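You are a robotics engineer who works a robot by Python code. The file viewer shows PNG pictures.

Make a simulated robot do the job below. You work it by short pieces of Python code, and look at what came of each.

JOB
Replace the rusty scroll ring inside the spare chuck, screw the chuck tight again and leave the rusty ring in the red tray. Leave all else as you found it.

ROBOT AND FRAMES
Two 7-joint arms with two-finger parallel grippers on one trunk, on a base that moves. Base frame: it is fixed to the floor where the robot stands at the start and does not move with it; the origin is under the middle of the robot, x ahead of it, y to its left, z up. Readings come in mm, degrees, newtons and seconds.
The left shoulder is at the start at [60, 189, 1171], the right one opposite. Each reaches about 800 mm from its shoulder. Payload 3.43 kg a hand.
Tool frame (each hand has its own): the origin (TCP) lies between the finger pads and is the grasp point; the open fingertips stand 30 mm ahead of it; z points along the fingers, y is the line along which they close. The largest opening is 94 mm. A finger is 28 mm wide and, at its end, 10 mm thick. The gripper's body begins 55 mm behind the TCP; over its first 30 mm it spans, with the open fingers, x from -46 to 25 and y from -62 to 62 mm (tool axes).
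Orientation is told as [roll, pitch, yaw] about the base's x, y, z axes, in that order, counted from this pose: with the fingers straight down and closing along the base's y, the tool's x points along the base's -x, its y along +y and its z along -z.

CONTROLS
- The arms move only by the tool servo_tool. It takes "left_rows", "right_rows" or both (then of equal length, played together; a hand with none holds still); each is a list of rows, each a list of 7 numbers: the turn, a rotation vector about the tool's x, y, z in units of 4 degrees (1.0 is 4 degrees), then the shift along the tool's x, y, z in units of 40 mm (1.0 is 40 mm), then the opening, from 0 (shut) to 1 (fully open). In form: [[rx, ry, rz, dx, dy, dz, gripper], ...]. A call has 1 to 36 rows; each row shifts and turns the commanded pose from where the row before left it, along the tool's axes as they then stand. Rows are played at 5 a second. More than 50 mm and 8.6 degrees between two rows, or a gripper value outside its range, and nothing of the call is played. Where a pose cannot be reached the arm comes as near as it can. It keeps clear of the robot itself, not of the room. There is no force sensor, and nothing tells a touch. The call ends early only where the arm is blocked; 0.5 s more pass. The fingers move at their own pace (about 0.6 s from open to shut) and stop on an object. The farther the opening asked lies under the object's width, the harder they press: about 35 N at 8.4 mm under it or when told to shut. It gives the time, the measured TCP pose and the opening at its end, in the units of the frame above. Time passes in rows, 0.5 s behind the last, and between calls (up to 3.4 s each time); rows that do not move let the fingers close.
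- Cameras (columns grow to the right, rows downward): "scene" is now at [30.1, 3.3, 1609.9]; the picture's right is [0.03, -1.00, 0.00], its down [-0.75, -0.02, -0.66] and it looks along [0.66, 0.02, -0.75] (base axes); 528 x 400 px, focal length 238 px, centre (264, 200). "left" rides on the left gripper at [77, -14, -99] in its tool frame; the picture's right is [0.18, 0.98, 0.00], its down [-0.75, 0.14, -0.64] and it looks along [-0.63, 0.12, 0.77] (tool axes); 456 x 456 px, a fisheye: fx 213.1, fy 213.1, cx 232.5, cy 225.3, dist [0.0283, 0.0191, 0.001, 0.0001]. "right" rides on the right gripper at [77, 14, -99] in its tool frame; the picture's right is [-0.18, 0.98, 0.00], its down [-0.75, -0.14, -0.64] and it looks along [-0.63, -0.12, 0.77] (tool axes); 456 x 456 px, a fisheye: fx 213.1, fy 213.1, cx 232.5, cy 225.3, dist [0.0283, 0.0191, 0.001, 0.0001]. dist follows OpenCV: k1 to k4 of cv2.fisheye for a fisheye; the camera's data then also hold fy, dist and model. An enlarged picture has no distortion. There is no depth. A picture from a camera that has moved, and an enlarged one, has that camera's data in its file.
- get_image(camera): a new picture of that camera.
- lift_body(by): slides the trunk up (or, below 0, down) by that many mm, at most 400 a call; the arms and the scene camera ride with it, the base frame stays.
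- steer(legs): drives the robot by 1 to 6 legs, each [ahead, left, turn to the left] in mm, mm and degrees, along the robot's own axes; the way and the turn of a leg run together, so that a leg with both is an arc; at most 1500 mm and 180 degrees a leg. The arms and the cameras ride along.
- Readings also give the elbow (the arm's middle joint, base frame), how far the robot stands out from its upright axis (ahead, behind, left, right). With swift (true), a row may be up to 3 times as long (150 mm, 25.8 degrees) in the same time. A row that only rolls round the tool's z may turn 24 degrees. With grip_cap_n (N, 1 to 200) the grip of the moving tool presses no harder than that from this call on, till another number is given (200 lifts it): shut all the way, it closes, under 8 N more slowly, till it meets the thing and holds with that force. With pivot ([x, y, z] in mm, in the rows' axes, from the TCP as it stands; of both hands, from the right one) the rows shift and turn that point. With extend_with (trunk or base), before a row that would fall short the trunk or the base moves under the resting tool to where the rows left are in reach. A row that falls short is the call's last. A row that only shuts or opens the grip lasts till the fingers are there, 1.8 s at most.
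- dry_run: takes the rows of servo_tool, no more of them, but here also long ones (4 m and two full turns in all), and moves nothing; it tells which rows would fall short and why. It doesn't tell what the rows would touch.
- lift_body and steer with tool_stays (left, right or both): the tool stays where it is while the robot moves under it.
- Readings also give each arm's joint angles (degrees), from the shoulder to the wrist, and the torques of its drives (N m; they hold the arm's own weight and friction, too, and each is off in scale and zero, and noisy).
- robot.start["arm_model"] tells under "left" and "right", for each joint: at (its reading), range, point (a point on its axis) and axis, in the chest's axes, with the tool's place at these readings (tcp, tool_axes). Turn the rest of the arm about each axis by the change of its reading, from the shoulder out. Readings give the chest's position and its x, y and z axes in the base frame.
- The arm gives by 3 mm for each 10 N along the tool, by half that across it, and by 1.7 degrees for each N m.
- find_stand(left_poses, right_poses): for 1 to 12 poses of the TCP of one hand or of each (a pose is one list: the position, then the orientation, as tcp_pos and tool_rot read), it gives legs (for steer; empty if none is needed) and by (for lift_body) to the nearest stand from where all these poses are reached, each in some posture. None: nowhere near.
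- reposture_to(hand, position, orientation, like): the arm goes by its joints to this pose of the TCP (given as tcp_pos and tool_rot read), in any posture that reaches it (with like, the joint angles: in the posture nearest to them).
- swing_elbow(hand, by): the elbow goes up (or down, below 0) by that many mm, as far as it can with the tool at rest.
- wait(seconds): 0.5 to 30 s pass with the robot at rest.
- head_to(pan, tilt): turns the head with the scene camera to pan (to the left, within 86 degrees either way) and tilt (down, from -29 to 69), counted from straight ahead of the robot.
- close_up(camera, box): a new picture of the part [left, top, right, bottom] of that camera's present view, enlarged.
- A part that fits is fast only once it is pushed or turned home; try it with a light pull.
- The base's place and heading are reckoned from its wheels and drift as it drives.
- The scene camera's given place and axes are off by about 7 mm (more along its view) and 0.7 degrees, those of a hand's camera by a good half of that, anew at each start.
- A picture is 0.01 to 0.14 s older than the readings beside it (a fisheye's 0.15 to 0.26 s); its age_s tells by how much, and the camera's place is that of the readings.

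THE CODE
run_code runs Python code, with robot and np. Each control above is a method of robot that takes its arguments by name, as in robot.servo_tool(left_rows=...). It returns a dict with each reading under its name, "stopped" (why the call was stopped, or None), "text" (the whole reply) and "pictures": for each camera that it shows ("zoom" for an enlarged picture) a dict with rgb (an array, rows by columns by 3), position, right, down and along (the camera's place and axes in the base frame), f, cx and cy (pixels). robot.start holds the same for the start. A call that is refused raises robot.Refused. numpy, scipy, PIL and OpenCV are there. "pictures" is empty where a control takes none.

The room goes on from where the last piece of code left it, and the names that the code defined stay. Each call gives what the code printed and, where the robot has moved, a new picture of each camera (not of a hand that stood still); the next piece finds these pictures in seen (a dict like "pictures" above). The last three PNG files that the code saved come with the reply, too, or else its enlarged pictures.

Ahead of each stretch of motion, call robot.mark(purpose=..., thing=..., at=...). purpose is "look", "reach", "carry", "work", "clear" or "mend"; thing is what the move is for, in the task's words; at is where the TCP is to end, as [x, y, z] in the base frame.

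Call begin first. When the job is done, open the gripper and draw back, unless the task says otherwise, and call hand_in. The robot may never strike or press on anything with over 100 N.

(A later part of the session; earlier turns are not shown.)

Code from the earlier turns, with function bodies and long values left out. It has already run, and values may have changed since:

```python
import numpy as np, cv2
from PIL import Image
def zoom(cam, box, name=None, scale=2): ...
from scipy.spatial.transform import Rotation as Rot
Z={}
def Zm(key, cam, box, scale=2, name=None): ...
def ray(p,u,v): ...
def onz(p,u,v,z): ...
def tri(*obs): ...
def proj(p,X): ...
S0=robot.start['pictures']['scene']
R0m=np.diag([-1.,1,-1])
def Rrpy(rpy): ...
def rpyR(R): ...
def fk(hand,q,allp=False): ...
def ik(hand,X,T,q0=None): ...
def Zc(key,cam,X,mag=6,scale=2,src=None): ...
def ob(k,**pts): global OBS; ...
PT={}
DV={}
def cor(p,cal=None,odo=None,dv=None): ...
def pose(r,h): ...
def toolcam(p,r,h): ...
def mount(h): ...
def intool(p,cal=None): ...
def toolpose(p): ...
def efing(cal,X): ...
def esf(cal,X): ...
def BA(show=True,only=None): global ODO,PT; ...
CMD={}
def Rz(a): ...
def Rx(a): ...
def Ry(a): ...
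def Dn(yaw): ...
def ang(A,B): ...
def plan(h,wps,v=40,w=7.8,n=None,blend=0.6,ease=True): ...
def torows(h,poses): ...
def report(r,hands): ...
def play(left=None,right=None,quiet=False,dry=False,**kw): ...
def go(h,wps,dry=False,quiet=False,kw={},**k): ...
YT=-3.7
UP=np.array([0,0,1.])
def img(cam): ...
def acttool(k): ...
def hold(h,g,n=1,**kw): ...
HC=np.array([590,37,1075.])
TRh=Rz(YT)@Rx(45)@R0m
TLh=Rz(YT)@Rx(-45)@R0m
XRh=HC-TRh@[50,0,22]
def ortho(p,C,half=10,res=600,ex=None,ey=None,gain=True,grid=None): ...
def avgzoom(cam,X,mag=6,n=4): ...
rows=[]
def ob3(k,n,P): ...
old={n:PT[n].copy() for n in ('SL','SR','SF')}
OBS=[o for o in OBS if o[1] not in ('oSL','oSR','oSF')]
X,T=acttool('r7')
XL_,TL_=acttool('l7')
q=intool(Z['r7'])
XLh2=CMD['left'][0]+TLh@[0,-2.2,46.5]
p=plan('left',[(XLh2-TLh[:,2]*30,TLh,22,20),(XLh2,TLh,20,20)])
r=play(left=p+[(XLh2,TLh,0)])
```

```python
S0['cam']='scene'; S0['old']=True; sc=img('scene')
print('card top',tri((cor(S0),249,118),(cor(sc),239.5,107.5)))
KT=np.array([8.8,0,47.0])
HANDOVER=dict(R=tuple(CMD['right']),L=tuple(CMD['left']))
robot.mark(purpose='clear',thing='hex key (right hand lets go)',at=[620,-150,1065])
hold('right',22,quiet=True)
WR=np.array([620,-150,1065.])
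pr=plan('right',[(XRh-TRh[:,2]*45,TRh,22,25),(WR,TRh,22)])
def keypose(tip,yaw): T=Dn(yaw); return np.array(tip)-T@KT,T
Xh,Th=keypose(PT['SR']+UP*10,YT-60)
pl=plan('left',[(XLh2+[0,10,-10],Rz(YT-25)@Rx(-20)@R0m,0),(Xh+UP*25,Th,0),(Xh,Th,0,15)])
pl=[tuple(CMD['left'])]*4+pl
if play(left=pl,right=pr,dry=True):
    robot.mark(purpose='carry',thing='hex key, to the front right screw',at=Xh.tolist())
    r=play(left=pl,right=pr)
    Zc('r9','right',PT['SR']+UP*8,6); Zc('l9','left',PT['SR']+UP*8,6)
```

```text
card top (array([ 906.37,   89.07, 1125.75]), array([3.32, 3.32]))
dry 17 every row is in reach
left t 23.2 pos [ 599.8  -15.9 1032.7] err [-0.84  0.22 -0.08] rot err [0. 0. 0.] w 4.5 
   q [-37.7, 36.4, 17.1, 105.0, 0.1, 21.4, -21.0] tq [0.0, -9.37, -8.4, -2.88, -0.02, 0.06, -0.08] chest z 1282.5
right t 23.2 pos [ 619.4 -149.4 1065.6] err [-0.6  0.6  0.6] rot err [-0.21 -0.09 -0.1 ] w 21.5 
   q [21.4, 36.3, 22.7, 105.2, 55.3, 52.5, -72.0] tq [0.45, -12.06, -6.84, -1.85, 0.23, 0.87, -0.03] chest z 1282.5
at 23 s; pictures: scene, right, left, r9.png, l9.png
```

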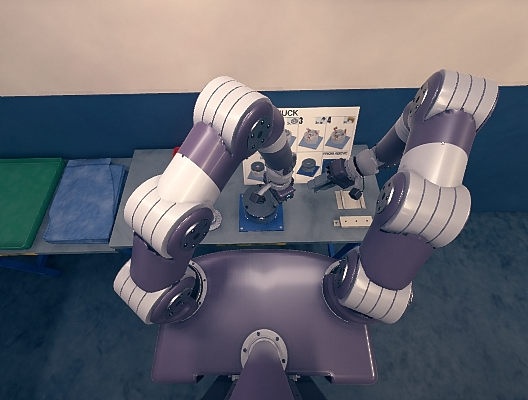

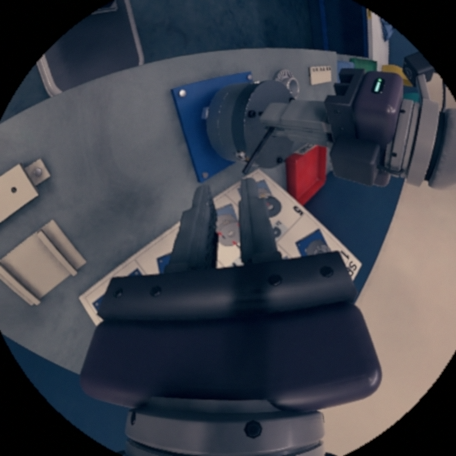

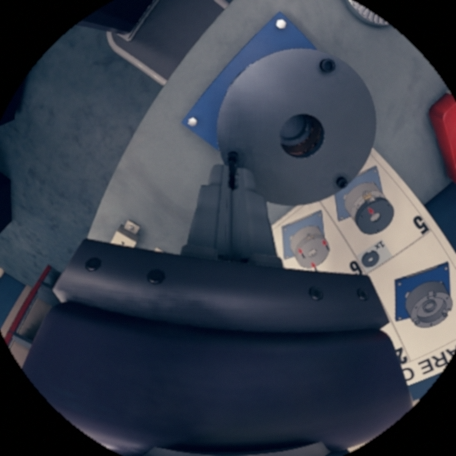

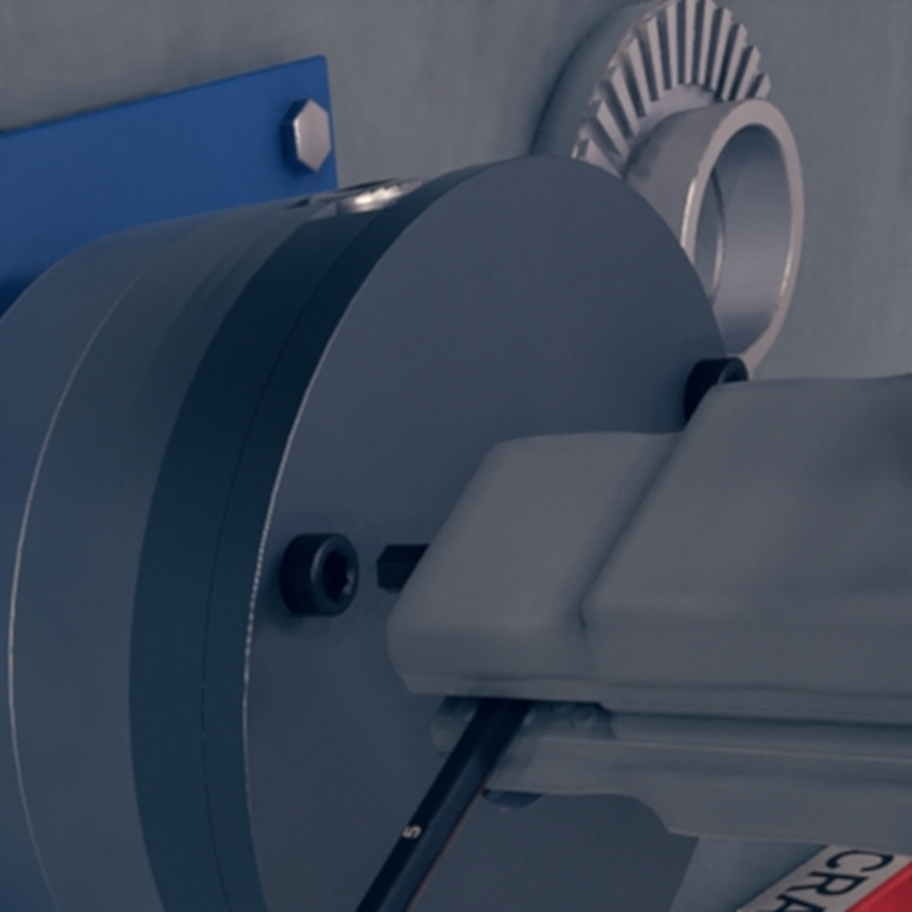

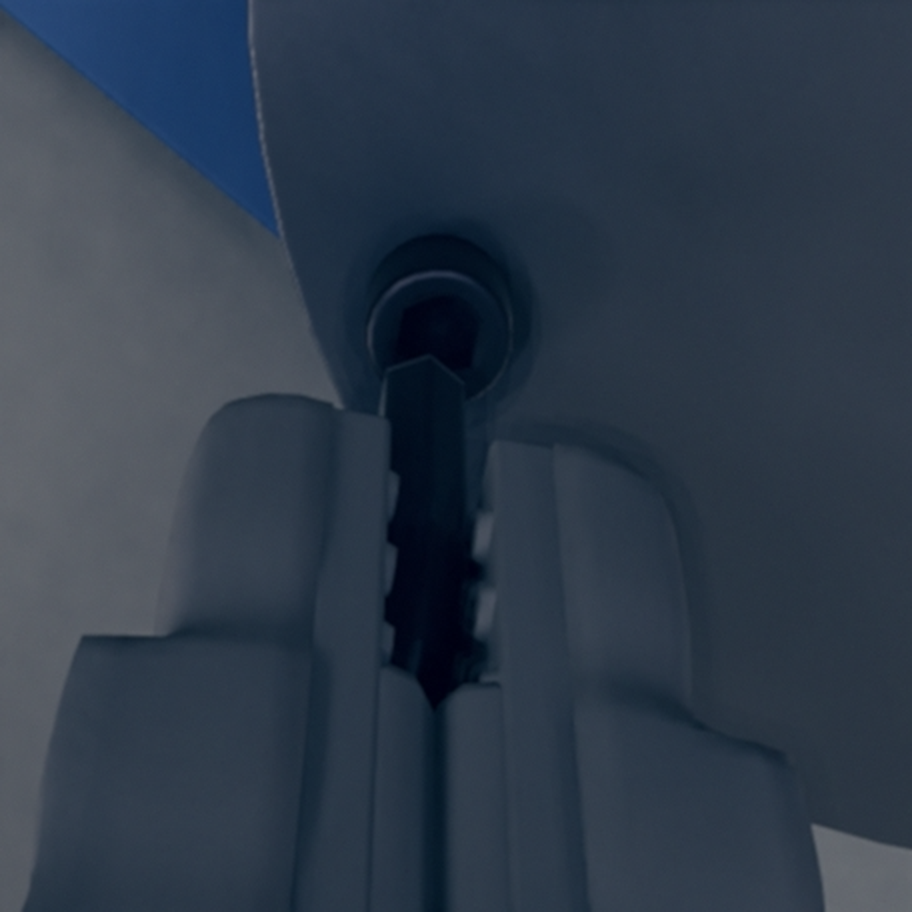

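```python
ql,qr=cor(Z['l9']),cor(Z['r9'])
tip,e1=tri((ql,420,399),(qr,390,568)); hd,e2=tri((ql,440.5,336),(qr,335,574)); print(tip,e1,hd,e2,'d',hd-tip)
Xl,Tl=toolpose(Z['l9']); print('tip in tool',Tl.T@(tip-Xl),'head',Tl.T@(hd-Xl), 'pose err',Xl-CMD['left'][0],toolpose(Z['r9'])[0]-CMD['right'][0])
q=intool(Z['l9'])
for uv in ((430,356),(386,372),(464,383)): print(onz(q,*uv,47))
dz=(tip-hd)[2]
print('head by left only',onz(q,440.5,336,47+dz), onz(q,367,330,47+dz),onz(q,514,342,47+dz))
Image.fromarray(np.hstack([ortho(q,[9,0,47],8,500,ex=[1,0,0],ey=[0,-1,0],grid=1),ortho(q,[9,0,47+dz],8,500,ex=[1,0,0],ey=[0,-1,0],grid=1)])).save('a.png')
```

```text
[595.97  -8.65 985.11] [0.51 0.51] [596.93  -7.94 975.15] [0.57 0.57] d [ 0.97  0.71 -9.96]
tip in tool [ 8.1  -0.69 46.7 ] head [ 8.3   0.49 56.66] pose err [-0.4   0.49 -0.98] [-1.64 -0.64  1.4 ]
[10.51 -0.15 47.  ]
[ 8.99 -2.64 47.  ]
[ 9.2   2.25 47.  ]
head by left only [ 7.83  1.   56.96] [ 7.32 -3.81 56.96] [ 8.34  5.83 56.96]
at 23 s; pictures: a.png
```

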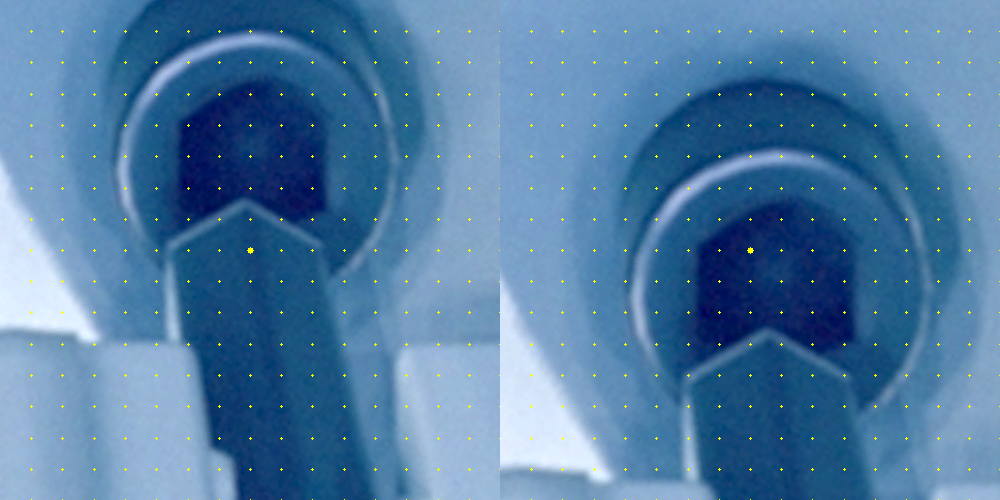

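```python
KT=np.array([7.65,-0.2,47.0])
def rel(h,d,n=None,v=15,g=None,**kw):
    X,T,_=CMD[h]; return go(h,[(X+T@np.array(d,float),T,g)],v=v,n=n,**kw)
robot.mark(purpose='work',thing='front right screw: key into the socket',at=(CMD['left'][0]-UP*14).tolist())
r=rel('left',[0,1.1,8],n=2)
def keyview(dz,name='a.png',side=None):
    X,T,_=CMD['left']; p=avgzoom('left',X+T@KT,6,2); q=intool(p); Z['kv']=p
    a=ortho(q,KT+[0,0,dz],8,500,ex=[1,0,0],ey=[0,-1,0],grid=1)
    hx=np.array([[250+np.sin(t)*2.97*31.25,250-np.cos(t)*2.97*31.25] for t in np.radians(np.arange(0,360,60))])
    for c in hx: cv2.circle(a,tuple(int(round(v)) for v in c),3,(255,0,0),-1)
    for t in np.radians(np.arange(0,360,10)): cv2.circle(a,(int(round(250+150*np.sin(t))),int(round(250-150*np.cos(t)))),2,(255,0,0),-1)
    p2=avgzoom('right',X+T@KT,6,2); Z['kv2']=p2; q2=cor(p2); C_=X+T@KT; d=C_-q2['position']; d[2]=0; d/=np.linalg.norm(d)
    b=ortho(q2,C_,14,500,ex=UP,ey=np.cross(UP,d),grid=2)
    Image.fromarray(np.hstack([a,b])).save(name)
keyview(2)
```

```text
left t 23.8 pos [ 600.5  -14.  1025.2] err [-1.13  1.64  0.42] rot err [-0.04  0.09 -0.  ] w 4.5 
   q [-37.6, 37.4, 17.4, 104.4, 0.1, 20.6, -21.1] tq [-0.36, -9.34, -8.57, -2.75, -0.13, 0.02, -0.03] chest z 1282.5
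at 24 s; pictures: scene, left, a.png
```

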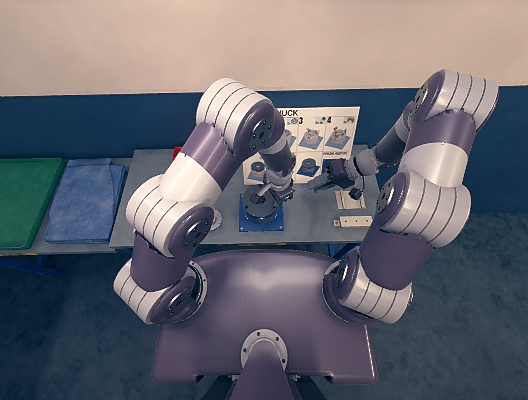

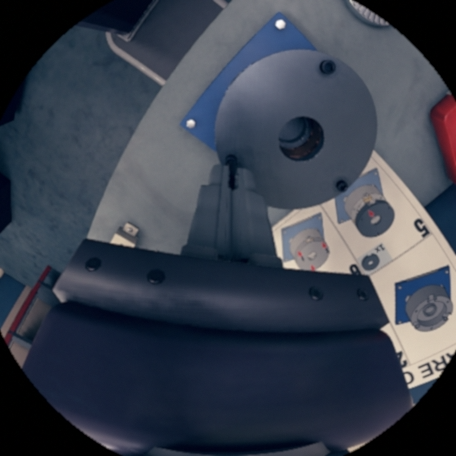

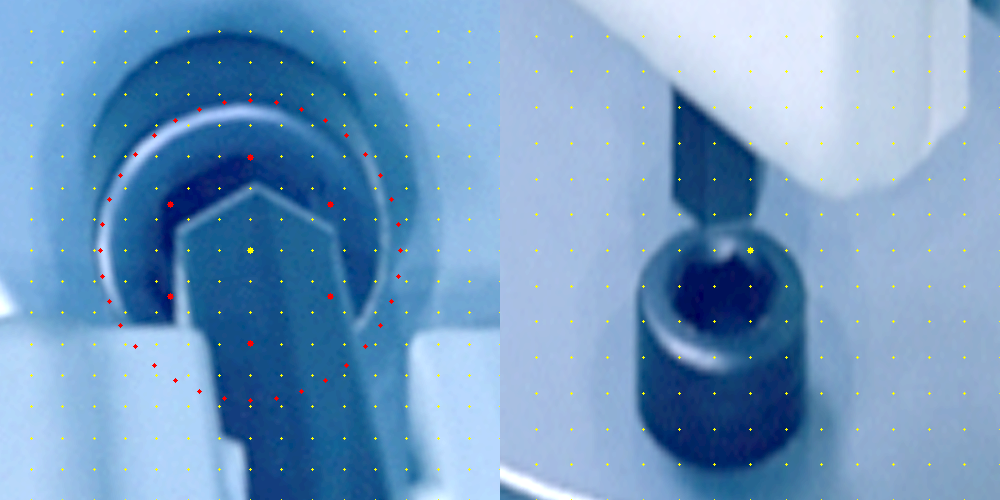

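```python
print(Z['kv']['age_s'],Z['kv']['position'],Z['kv2']['age_s'])
keyview(2)
print(Z['kv']['age_s'],Z['kv']['position'],Z['kv2']['age_s'])
```

```text
0.236 [ 553.8   48.2 1122.5] 0.181
0.236 [ 553.8   48.2 1122.5] 0.181
at 24 s; pictures: a.png
```

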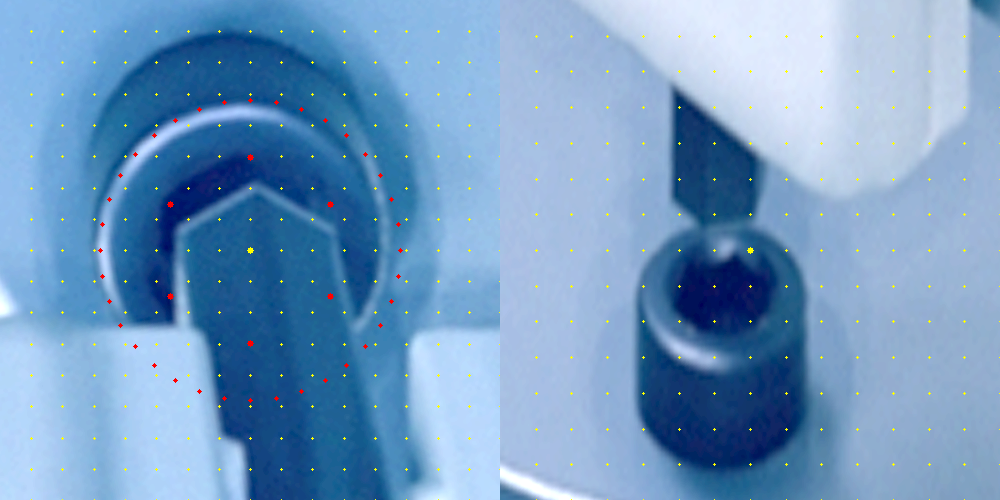

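```python
X,T,_=CMD['left']; C_=X+T@KT; q2=cor(Z['kv2']); d=C_-q2['position']; d[2]=0; d/=np.linalg.norm(d)
a=ortho(cor(Z['r9']),C_+UP*4,16,600,ex=UP,ey=np.cross(UP,d),grid=2); b=ortho(q2,C_+UP*4,16,600,ex=UP,ey=np.cross(UP,d),grid=2)
Image.fromarray(np.hstack([a,b])).save('a.png'); print(Z['r9']['position'],Z['kv2']['position'],Z['l9']['position'],Z['kv']['position'])
Image.fromarray(Z['kv2']['rgb']).resize((912,912),Image.LANCZOS).save('b.png')
```

```text
[ 537.6 -205.2 1146.6] [ 537.7 -205.3 1146.6] [ 553.6   47.1 1130.9] [ 553.8   48.2 1122.5]
at 24 s; pictures: a.png, b.png
```

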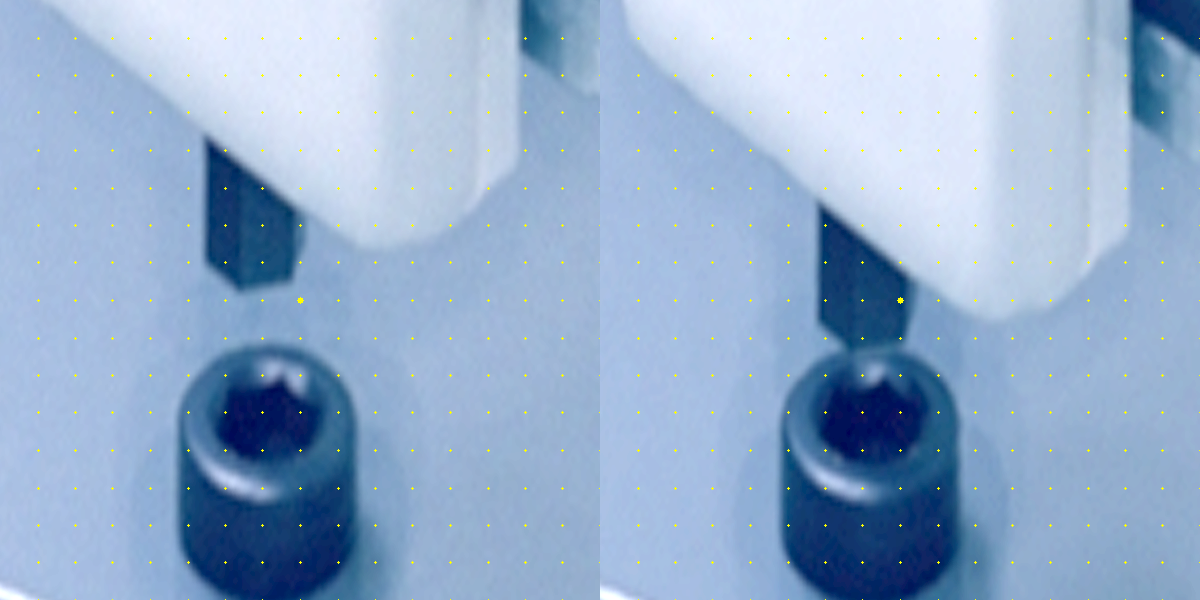

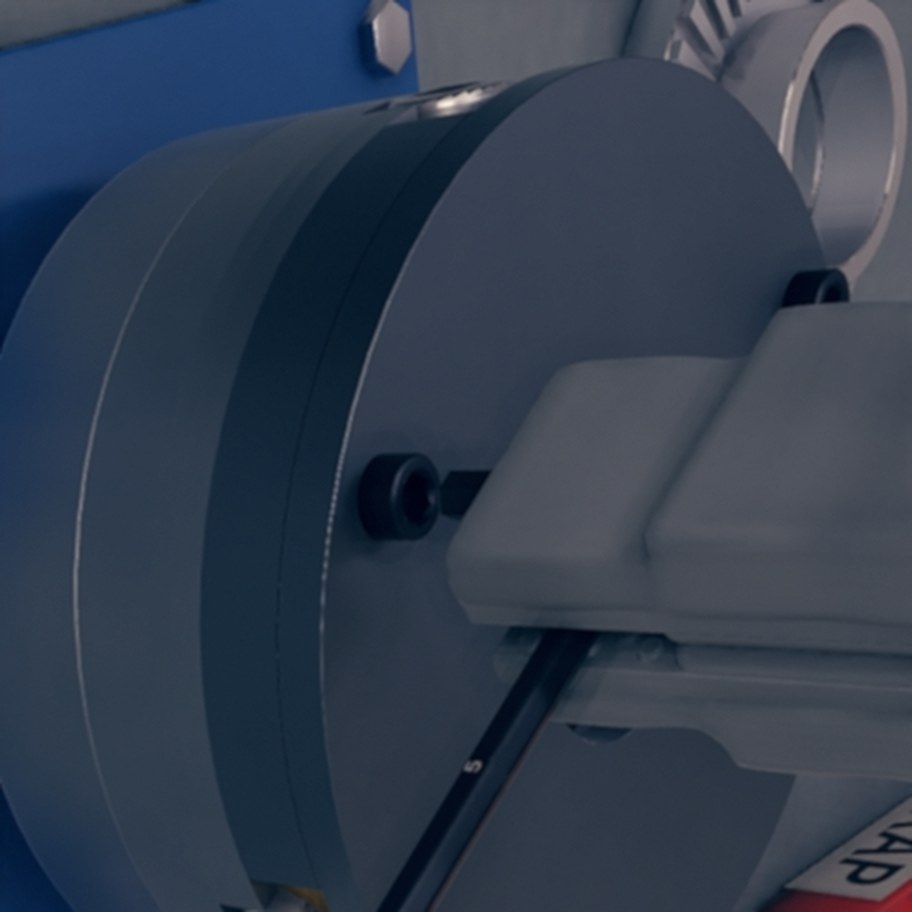

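```python
r=robot.wait(seconds=0.5); report(r,['left','right'])
keyview(2)
Zc('l10','left',[640,40,975],2.2)
```

```text
left t 24.3 pos [ 600.4  -14.2 1025.6] err [-1.23  1.44  0.82] rot err [0. 0. 0.] w 4.5 
   q [-37.6, 37.4, 17.4, 104.5, 0.1, 20.6, -21.1] tq [-0.31, -9.01, -8.58, -3.07, -0.09, 0.15, -0.03] chest z 1282.5
right t 24.3 pos [ 619.5 -149.5 1065.7] err [-0.5  0.5  0.7] rot err [-0.21 -0.09 -0.1 ] w 21.5 
   q [21.4, 36.3, 22.7, 105.2, 55.3, 52.5, -72.0] tq [-0.15, -12.13, -7.0, -1.94, 0.2, 0.83, 0.02] chest z 1282.5
at 24 s; pictures: scene, a.png, l10.png
```

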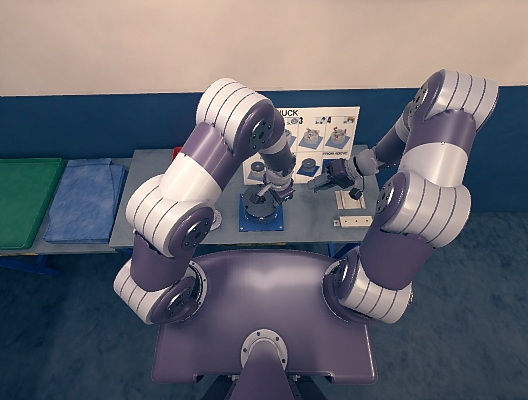

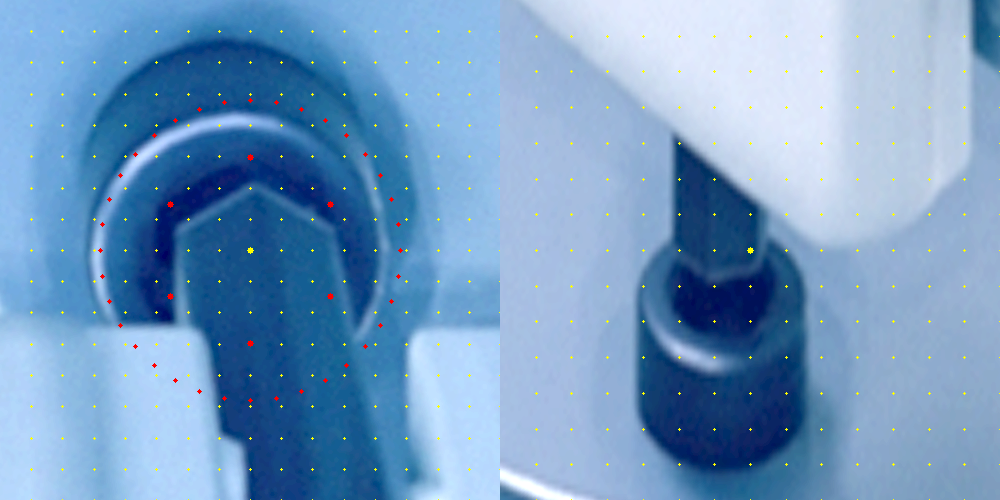

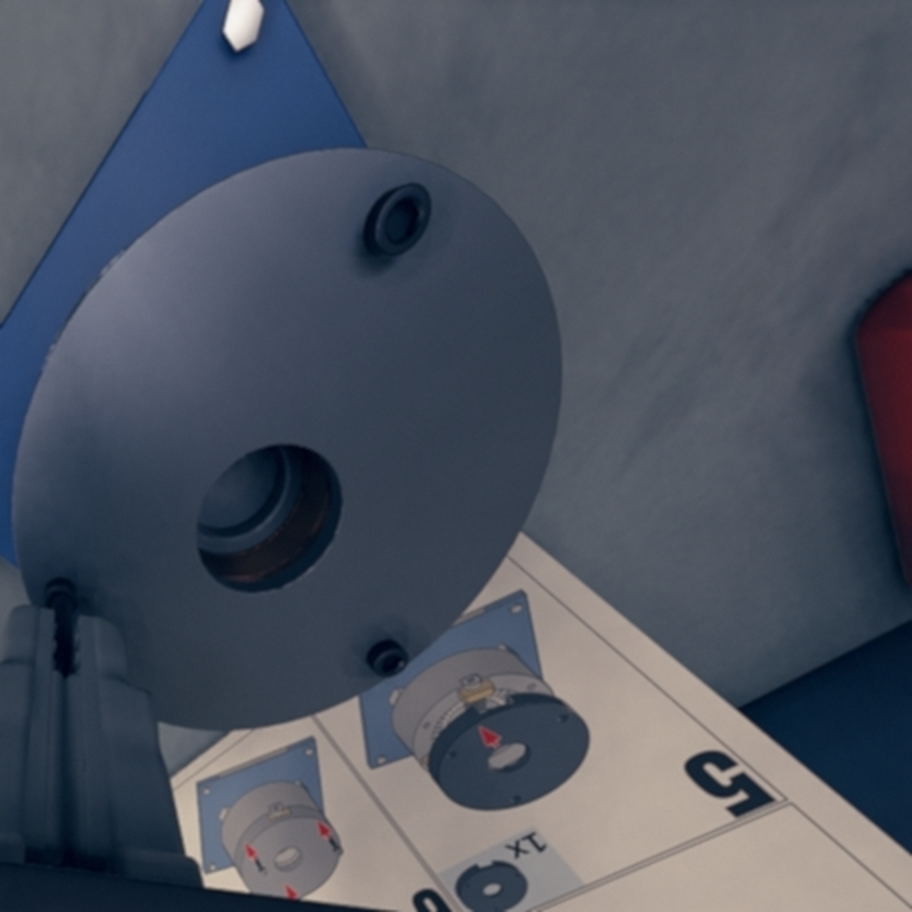

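```python
def go(h,wps,dry=False,quiet=False,kw={},settle=2,**k):
    p=plan(h,wps,**k); return play(**{h:p+[p[-1]]*settle},dry=dry,quiet=quiet,**kw)
X,T,_=CMD['left']
r=go('left',[(X+T@[-0.45,-0.25,1.5],T,0,2),(X+T@[-0.45,-0.25,5.8],T,0,3)],blend=0,ease=False)
keyview(-3.2)
```

```text
left t 25.4 pos [ 601.7  -14.2 1020.5] err [0.1  1.95 1.52] rot err [-0.27  0.09 -0.  ] w 4.5 
   q [-37.5, 38.0, 17.8, 104.2, 0.7, 19.8, -21.8] tq [0.74, -8.85, -7.98, -1.93, -0.2, 0.24, -0.06] chest z 1282.6
at 25 s; pictures: scene, left, a.png
```

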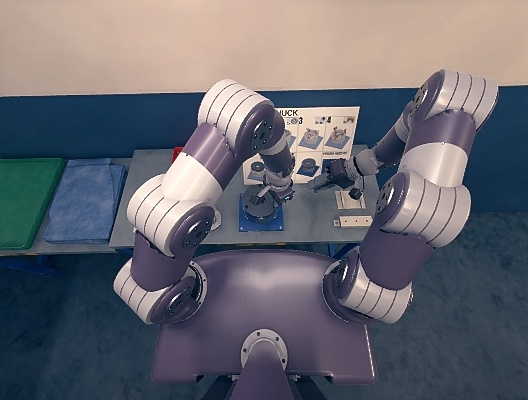

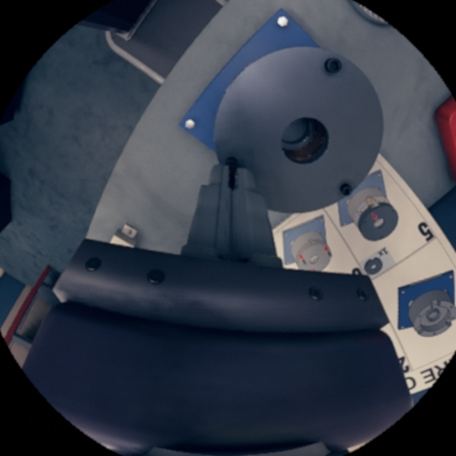

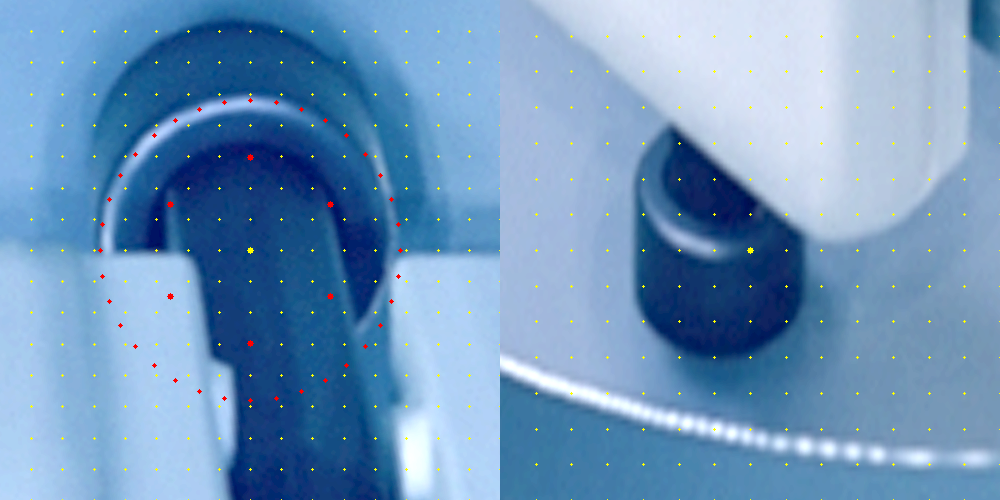

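```python
def arc(h,piv,deg,step=6,dz=0,g=None):
    X,T,g0=CMD[h]; g=g0 if g is None else g; c=X+T@np.array(piv); n=max(1,int(np.ceil(abs(deg)/step-1e-9))); out=[]
    for k in range(1,n+1):
        T2=Rz(deg*k/n)@T; out.append((c+UP*dz*k/n-T2@np.array(piv),T2,g))
    return out
SEAT={'SR':CMD['left'][0]+CMD['left'][1]@KT}
robot.mark(purpose='work',thing='front right screw: break it loose',at=CMD['left'][0].tolist())
for d in (12,12):
    r=play(left=arc('left',KT,d,4))
r=hold('left',0,quiet=True)
keyview(-3.2)
```

```text
left t 26.4 pos [ 602.   -15.1 1019.5] err [-0.93  0.16  0.52] rot err [-0.22 -0.04 -0.4 ] w 4.5 
   q [-37.4, 38.0, 18.0, 104.0, 0.3, 19.7, -9.8] tq [0.42, -8.5, -7.9, -1.84, -0.2, 0.72, -0.01] chest z 1282.6
left t 27.5 pos [ 602.3  -13.4 1019.1] err [-1.75  0.71  0.12] rot err [0.  0.  0.2] w 4.5 
   q [-37.2, 38.2, 18.0, 103.6, 0.1, 20.3, 2.7] tq [0.12, -9.38, -9.26, -3.21, 0.01, 0.07, -0.03] chest z 1282.3
at 28 s; pictures: scene, left, a.png
```

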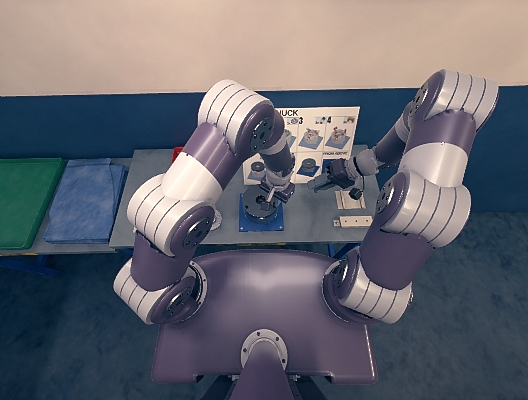

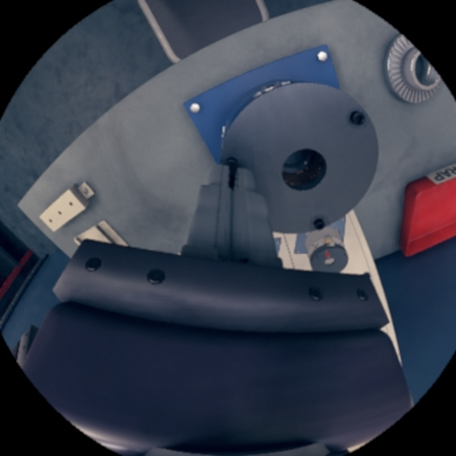

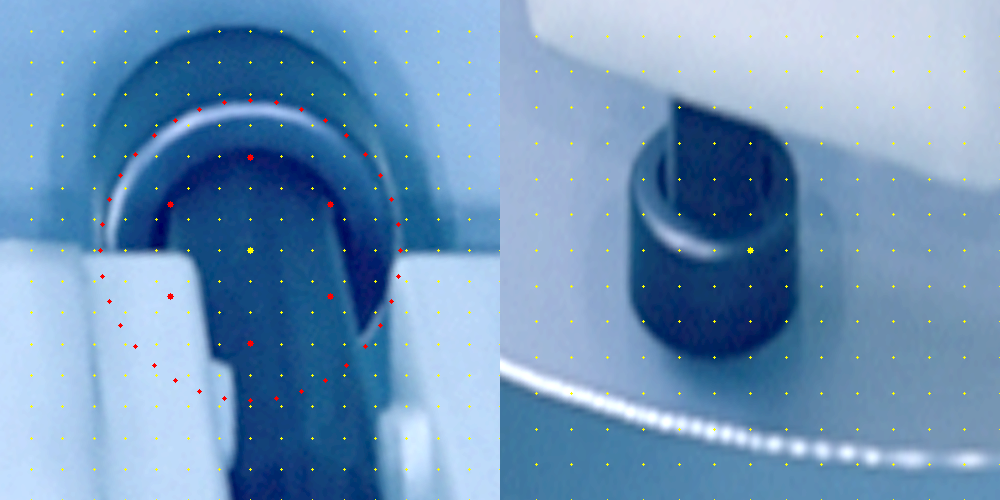

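```python
for d in (12,12,18,24):
    r=play(left=arc('left',KT,d,6))
r=hold('left',0,quiet=True)
keyview(-3.2)
```

```text
left t 28.6 pos [ 603.9  -13.  1020.9] err [-1.   -0.24  1.92] rot err [ 0.09 -0.05  0.2 ] w 4.5 
   q [-37.1, 37.9, 18.2, 103.7, -0.3, 20.1, 14.9] tq [-0.85, -8.95, -9.06, -3.21, -0.11, 0.12, 0.04] chest z 1282.3
left t 29.4 pos [ 604.6  -10.6 1020.3] err [-0.85  0.66  1.32] rot err [ 0.12  0.07 -0.1 ] w 4.5 
   q [-36.8, 37.8, 18.4, 103.5, -0.1, 20.3, 26.3] tq [0.09, -9.43, -8.55, -2.31, -0.07, 0.18, -0.01] chest z 1282.3
left t 30.3 pos [ 604.9   -8.2 1020.2] err [-0.77  0.67  1.22] rot err [-0.22  0.49  0.1 ] w 4.5 
   q [-36.1, 37.5, 18.8, 103.7, 1.3, 20.0, 42.6] tq [0.2, -8.29, -7.96, -2.59, -0.24, 0.25, -0.07] chest z 1282.4
left t 31.5 pos [ 604.2   -4.3 1018.8] err [-0.61  1.51 -0.18] rot err [-0.27  0.09  0.1 ] w 4.5 
   q [-36.1, 36.8, 19.4, 104.2, 0.6, 19.4, 67.1] tq [-0.09, -8.87, -8.25, -1.56, -0.09, 0.59, -0.05] chest z 1282.3
at 32 s; pictures: scene, left, a.png
```

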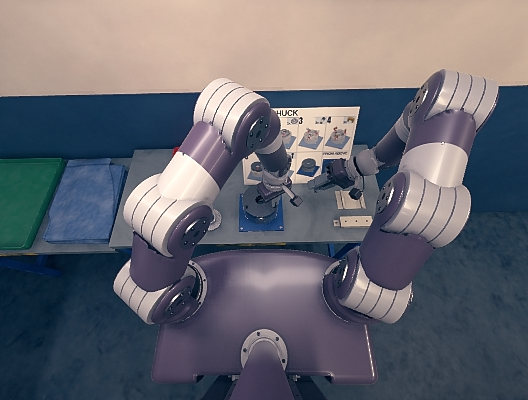

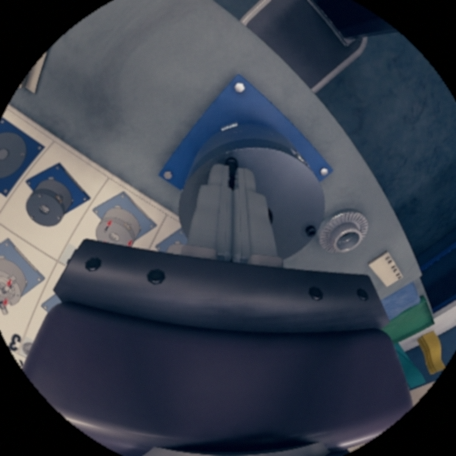

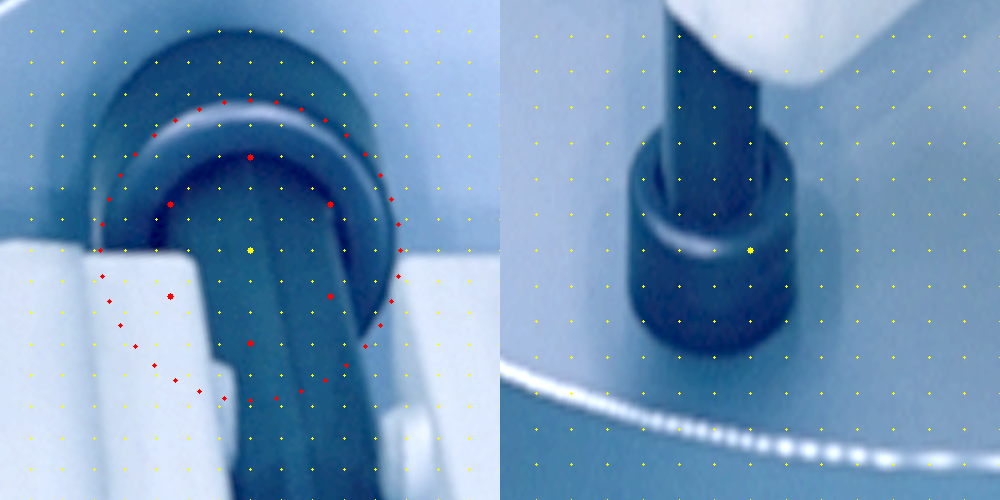

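```python
p=arc('left',KT,90,8,dz=0.4); X,T,g=p[-1]
r=play(left=p+[(X+UP*4,T,0),(X+UP*12,T,0)],quiet=True)
OFF=SEAT['SR']+UP*3.2-PT['SR']; print('offset cmd-PT',OFF)
def keyto(name,yaw,gap=2.5,via=12):
    X,T,_=CMD['left']; c0=X+T@KT; y0=rpyR(T)[2]; y0=(y0+200)%360-200; c1=PT[name]+OFF+UP*gap
    n=max(int(np.ceil(abs(yaw-y0)/15)),5)+1; s=np.linspace(0,1,n+1)[1:]; s=0.35*(3*s*s-2*s**3)+0.65*s; out=[]
    top=c1+UP*via
    for k in s: out.append(keypose(c0+(top-c0)*k+UP*8*np.sin(np.pi*k),y0+(yaw-y0)*k)+(0,))
    for z in (via*0.55,via*0.15,0,0,0): out.append(keypose(c1+UP*z,yaw)+(0,))
    return out
p=keyto('SF',YT-60)
if play(left=p,dry=True):
    robot.mark(purpose='carry',thing='hex key, to the far screw',at=p[-1][0].tolist())
    r=play(left=p,swift=True)
    keyview(2.5)
    q=cor(avgzoom('right',PT['SR'])); C_=PT['SR']+OFF; d=C_-q['position']; d[2]=0; d/=np.linalg.norm(d)
    Image.fromarray(ortho(q,C_-UP*3.2,14,500,ex=UP,ey=np.cross(UP,d),grid=2)).save('b.png')
```

```text
offset cmd-PT [ 1.29 -1.15 -0.6 ]
dry 18 every row is in reach
left t 38.6 pos [ 685.2   27.  1026.3] err [-2.57  0.39  1.62] rot err [ 0.18  0.09 -0.  ] w 4.5 
   q [-25.4, 41.4, 18.0, 92.1, -0.1, 28.5, -33.2] tq [-0.23, -10.18, -9.38, -3.78, -0.09, 0.13, 0.0] chest z 1282.3
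at 39 s; pictures: scene, left, a.png, b.png
```

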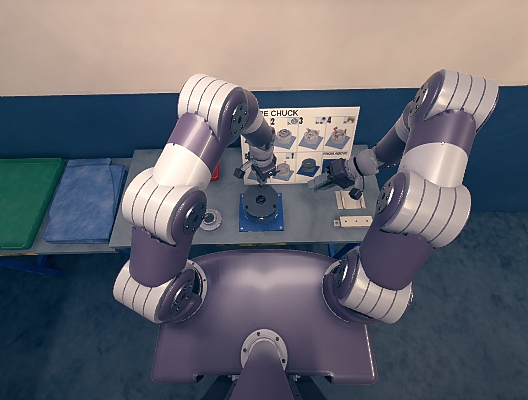

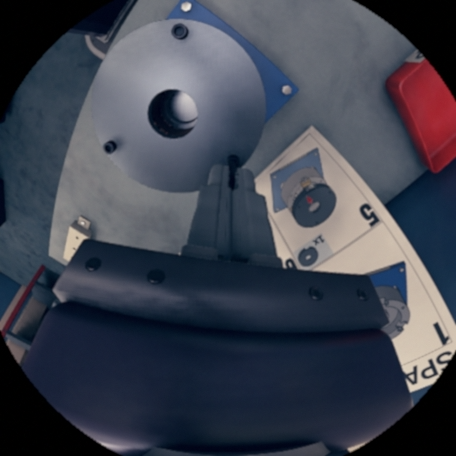

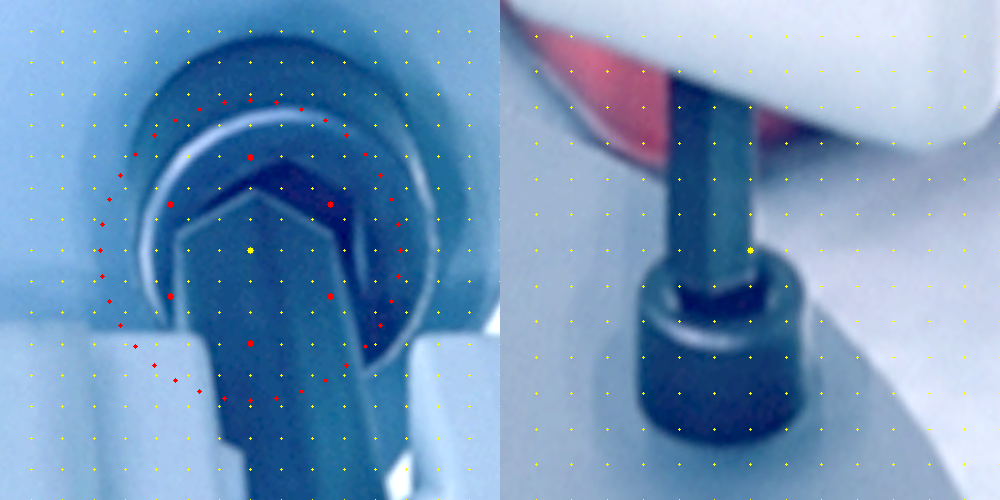

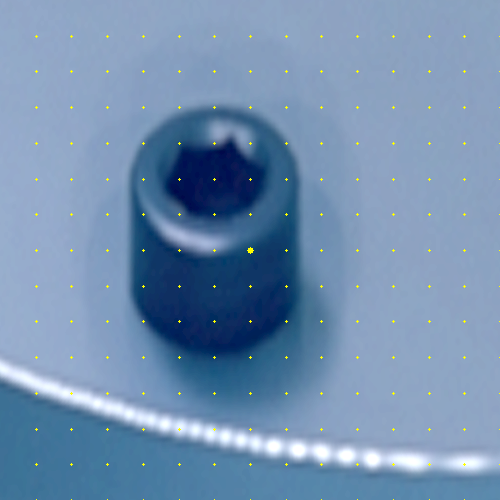

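```python
def keyin(dx,dy,gap,depth=3.2):
    X,T,_=CMD['left']
    r=go('left',[(X+T@[dx,dy,max(gap-1.3,0)],T,0,2),(X+T@[dx,dy,gap+depth],T,0,3)],blend=0,ease=False)
    keyview(-depth); return CMD['left'][0]+T@KT
robot.mark(purpose='work',thing='far screw: key into the socket, break it loose',at=(CMD['left'][0]-UP*5.7).tolist())
SEAT['SF']=keyin(-0.2,1.25,2.5)
```

```text
left t 39.7 pos [ 686.9   27.4 1018.9] err [-2.08  0.41 -0.08] rot err [ 0.18  0.09 -0.  ] w 4.5 
   q [-25.3, 42.3, 18.2, 91.5, -0.2, 28.0, -33.2] tq [-0.43, -9.96, -8.85, -3.38, -0.04, 0.02, -0.01] chest z 1282.3
at 40 s; pictures: scene, left, a.png
```

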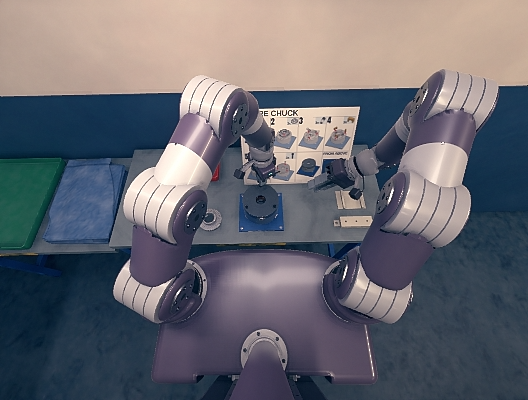

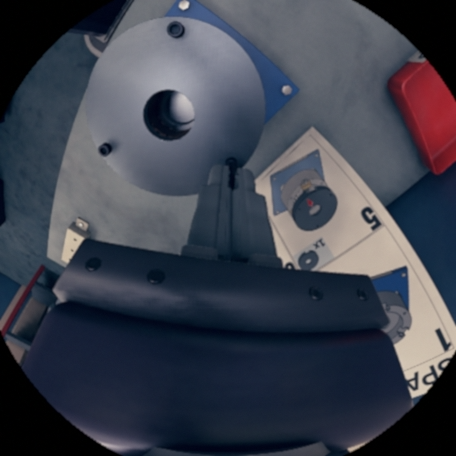

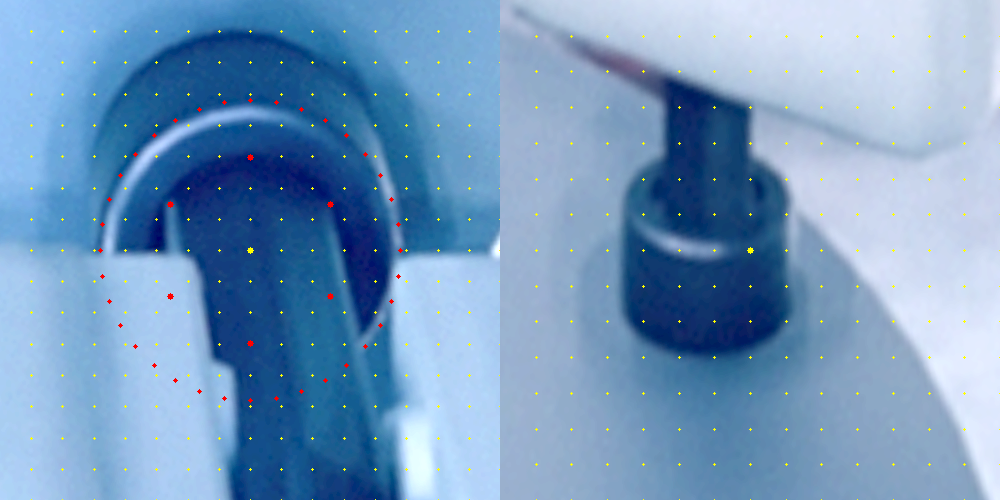

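```python
r=play(left=arc('left',KT,8,4))
p=arc('left',KT,172,8,dz=0.4); X,T,g=p[-1]
r=play(left=p+[(X+UP*4,T,0),(X+UP*12,T,0)])
OFF=(SEAT['SR']+UP*3.2-PT['SR']+SEAT['SF']+UP*3.2-PT['SF'])/2; print(OFF)
p=keyto('SL',YT-60)
if play(left=p,dry=True):
    robot.mark(purpose='carry',thing='hex key, to the front left screw',at=p[-1][0].tolist())
    r=play(left=p,swift=True)
    keyview(2.5)
```

```text
left t 40.7 pos [ 688.7   28.9 1019.9] err [-1.19  1.35  0.92] rot err [-0.17  0.25  0.  ] w 4.5 
   q [-25.0, 42.3, 18.3, 91.4, 0.3, 28.0, -26.0] tq [0.54, -10.72, -10.46, -4.6, -0.19, -0.49, 0.11] chest z 1282.3
left t 45.8 pos [ 679.4   41.5 1032.6] err [-2.45  0.97  1.22] rot err [ 0.22 -0.   -0.2 ] w 4.5 
   q [-24.3, 37.7, 21.0, 93.8, -0.4, 27.6, 145.9] tq [-0.02, -9.16, -9.63, -4.1, -0.09, 0.14, -0.1] chest z 1282.3
[ 1.9  -0.96 -0.6 ]
dry 18 every row is in reach
left t 49.5 pos [ 606.5   80.5 1026. ] err [-1.76  0.29  1.32] rot err [ 0.04 -0.09 -0.2 ] w 4.5 
   q [-24.4, 28.5, 27.4, 110.8, -0.1, 13.2, -34.1] tq [-0.28, -8.12, -8.16, -1.95, -0.08, 0.13, 0.01] chest z 1286.1
at 50 s; pictures: scene, left, a.png
```

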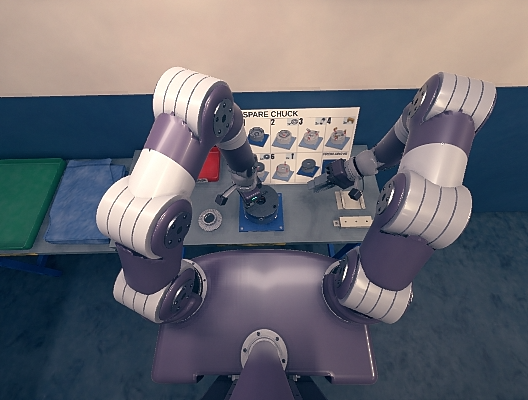

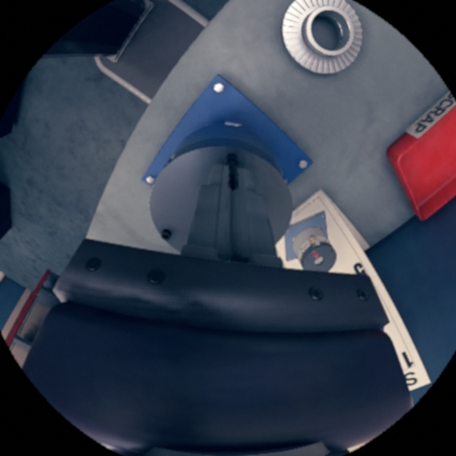

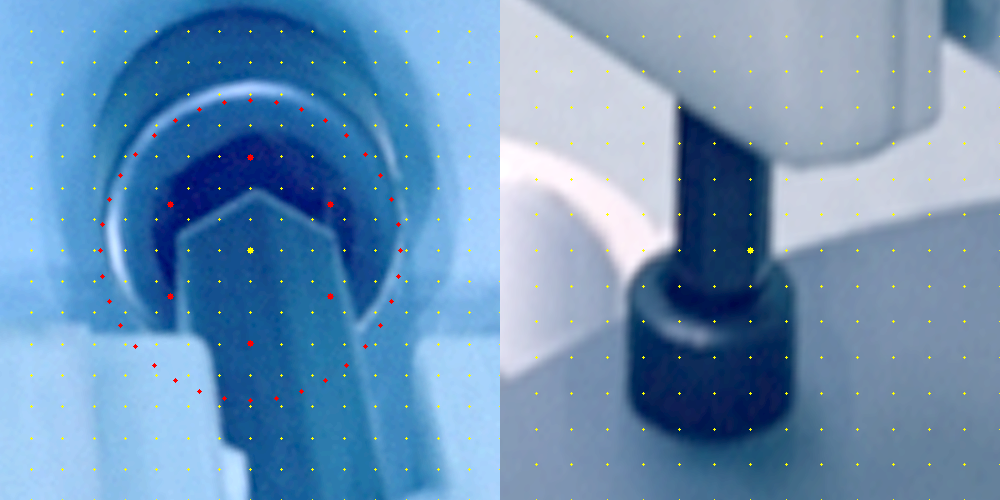

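```python
robot.mark(purpose='work',thing='front left screw: key into the socket, break it loose',at=(CMD['left'][0]-UP*5.6).tolist())
SEAT['SL']=keyin(0.8,0.1,2.4)
```

```text
left t 50.6 pos [ 606.9   82.2 1019.8] err [-1.09  1.23  0.72] rot err [ 0.   0.  -0.1] w 4.5 
   q [-24.2, 29.4, 27.7, 110.3, 0.1, 12.6, -34.4] tq [0.14, -7.53, -7.94, -2.66, -0.14, -0.28, 0.0] chest z 1286.1
at 51 s; pictures: scene, left, a.png
```

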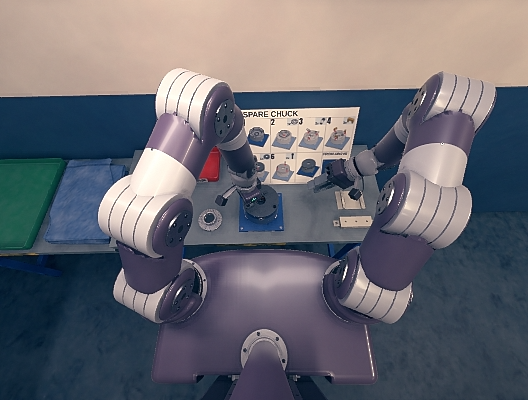

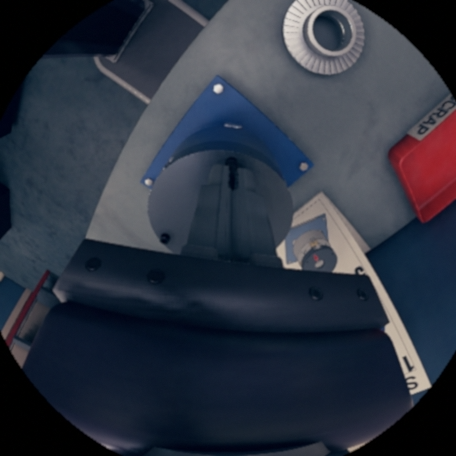

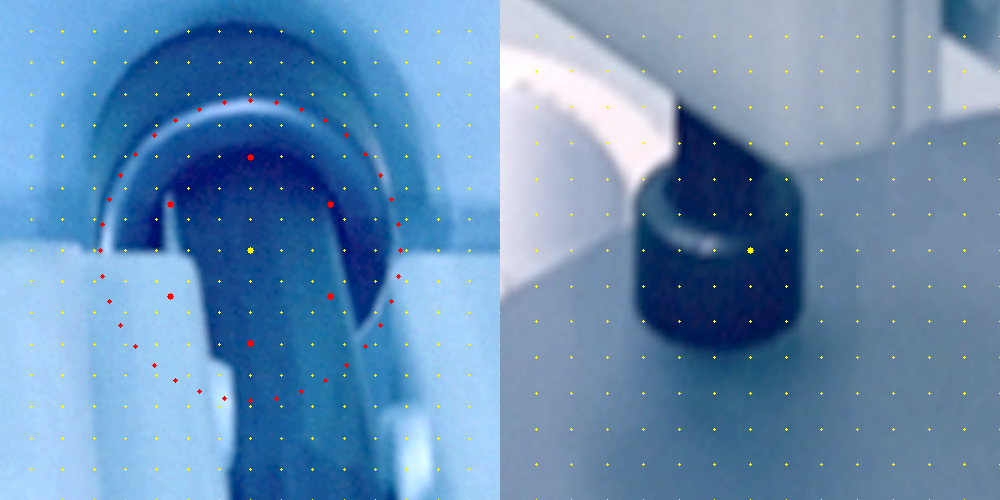

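```python
p=arc('left',KT,180,8,dz=0.4); X,T,g=p[-1]
r=play(left=p+[(X+UP*4,T,0),(X+UP*14,T,0)],quiet=True)
WL=np.array([640,245,1065.])
X,T,_=CMD['left']
pl=plan('left',[(X+[5,50,25],Dn(60),0),(WL,TLh,0)],w=14,v=35)
Y0={'SR':-142,'SF':-141,'SL':-129}
Xs=PT['SR']+[0.6,0.6,30+4]
pr=plan('right',[(Xs+[0,-40,40],Rz(-70)@Rx(10)@R0m,22),(Xs+UP*12,Dn(Y0['SR']),20),(Xs,Dn(Y0['SR']),20,10)],w=14,v=35)
pr=[tuple(CMD['right'])]*4+pr+[pr[-1]]*2
if play(left=pl,right=pr,dry=True):
    robot.mark(purpose='reach',thing='front right screw (fingers)',at=(Xs-UP*8).tolist())
    r=play(left=pl,right=pr,swift=True)
    Zc('r11','right',PT['SR']+UP*5,6); Zc('l11','left',PT['SR']+UP*5,6)
```

```text
dry 20 right hand would fall short: row 15, 16, 17, 18, 19, 20 (row 15: joint 5 at its end (1 is at the shoulder); short by 5.0 mm and 6.0 degrees; another posture of the arm reaches the last pose; with extend_with the robot looks for a place from which the rows are in reach)
at 56 s; pictures: scene, left
```

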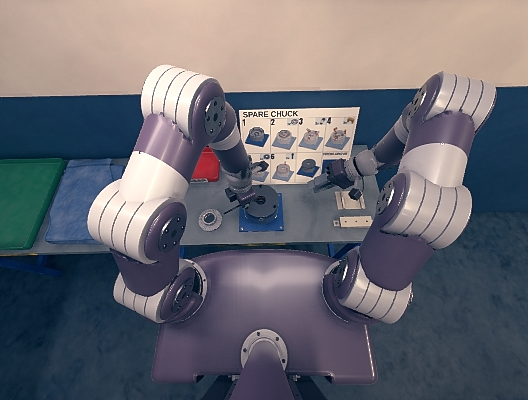

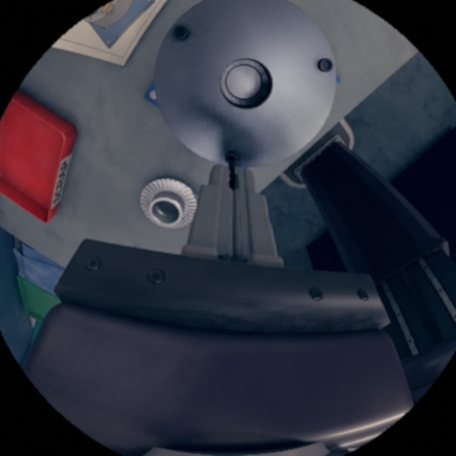

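```python
pr=plan('right',[(Xs+[10,-70,50],Dn(-45),22),(Xs+UP*14,Dn(Y0['SR']+12),20),(Xs,Dn(Y0['SR']),20,10)],w=14,v=35)
pr=[tuple(CMD['right'])]*3+pr+[pr[-1]]*2
if play(left=pl,right=pr,dry=True):
    robot.mark(purpose='reach',thing='front right screw (fingers)',at=(Xs-UP*8).tolist())
    r=play(left=pl,right=pr,swift=True)
    Zc('r11','right',PT['SR']+UP*5,6); Zc('l11','left',PT['SR']+UP*5,6)
```

```text
dry 19 every row is in reach
left t 61.2 pos [ 639.3  244.3 1064.1] err [-0.7 -0.7 -0.9] rot err [ 0.19 -0.11  0.2 ] w 4.5 
   q [29.7, 31.5, 32.1, 99.1, 49.8, 54.6, -71.4] tq [0.27, -8.19, -8.47, -2.27, 0.16, 1.03, -0.06] chest z 1283.0
right t 61.2 pos [ 596.3   -8.5 1009.4] err [-1.04 -0.87 -0.38] rot err [-0.34  0.11 -0.2 ] w 20.2 
   q [-27.8, 43.6, 5.3, 121.7, -1.2, 9.4, 166.1] tq [-0.26, -12.57, -6.35, -1.59, -0.09, -0.03, 0.02] chest z 1283.0
at 61 s; pictures: scene, right, left, r11.png, l11.png
```

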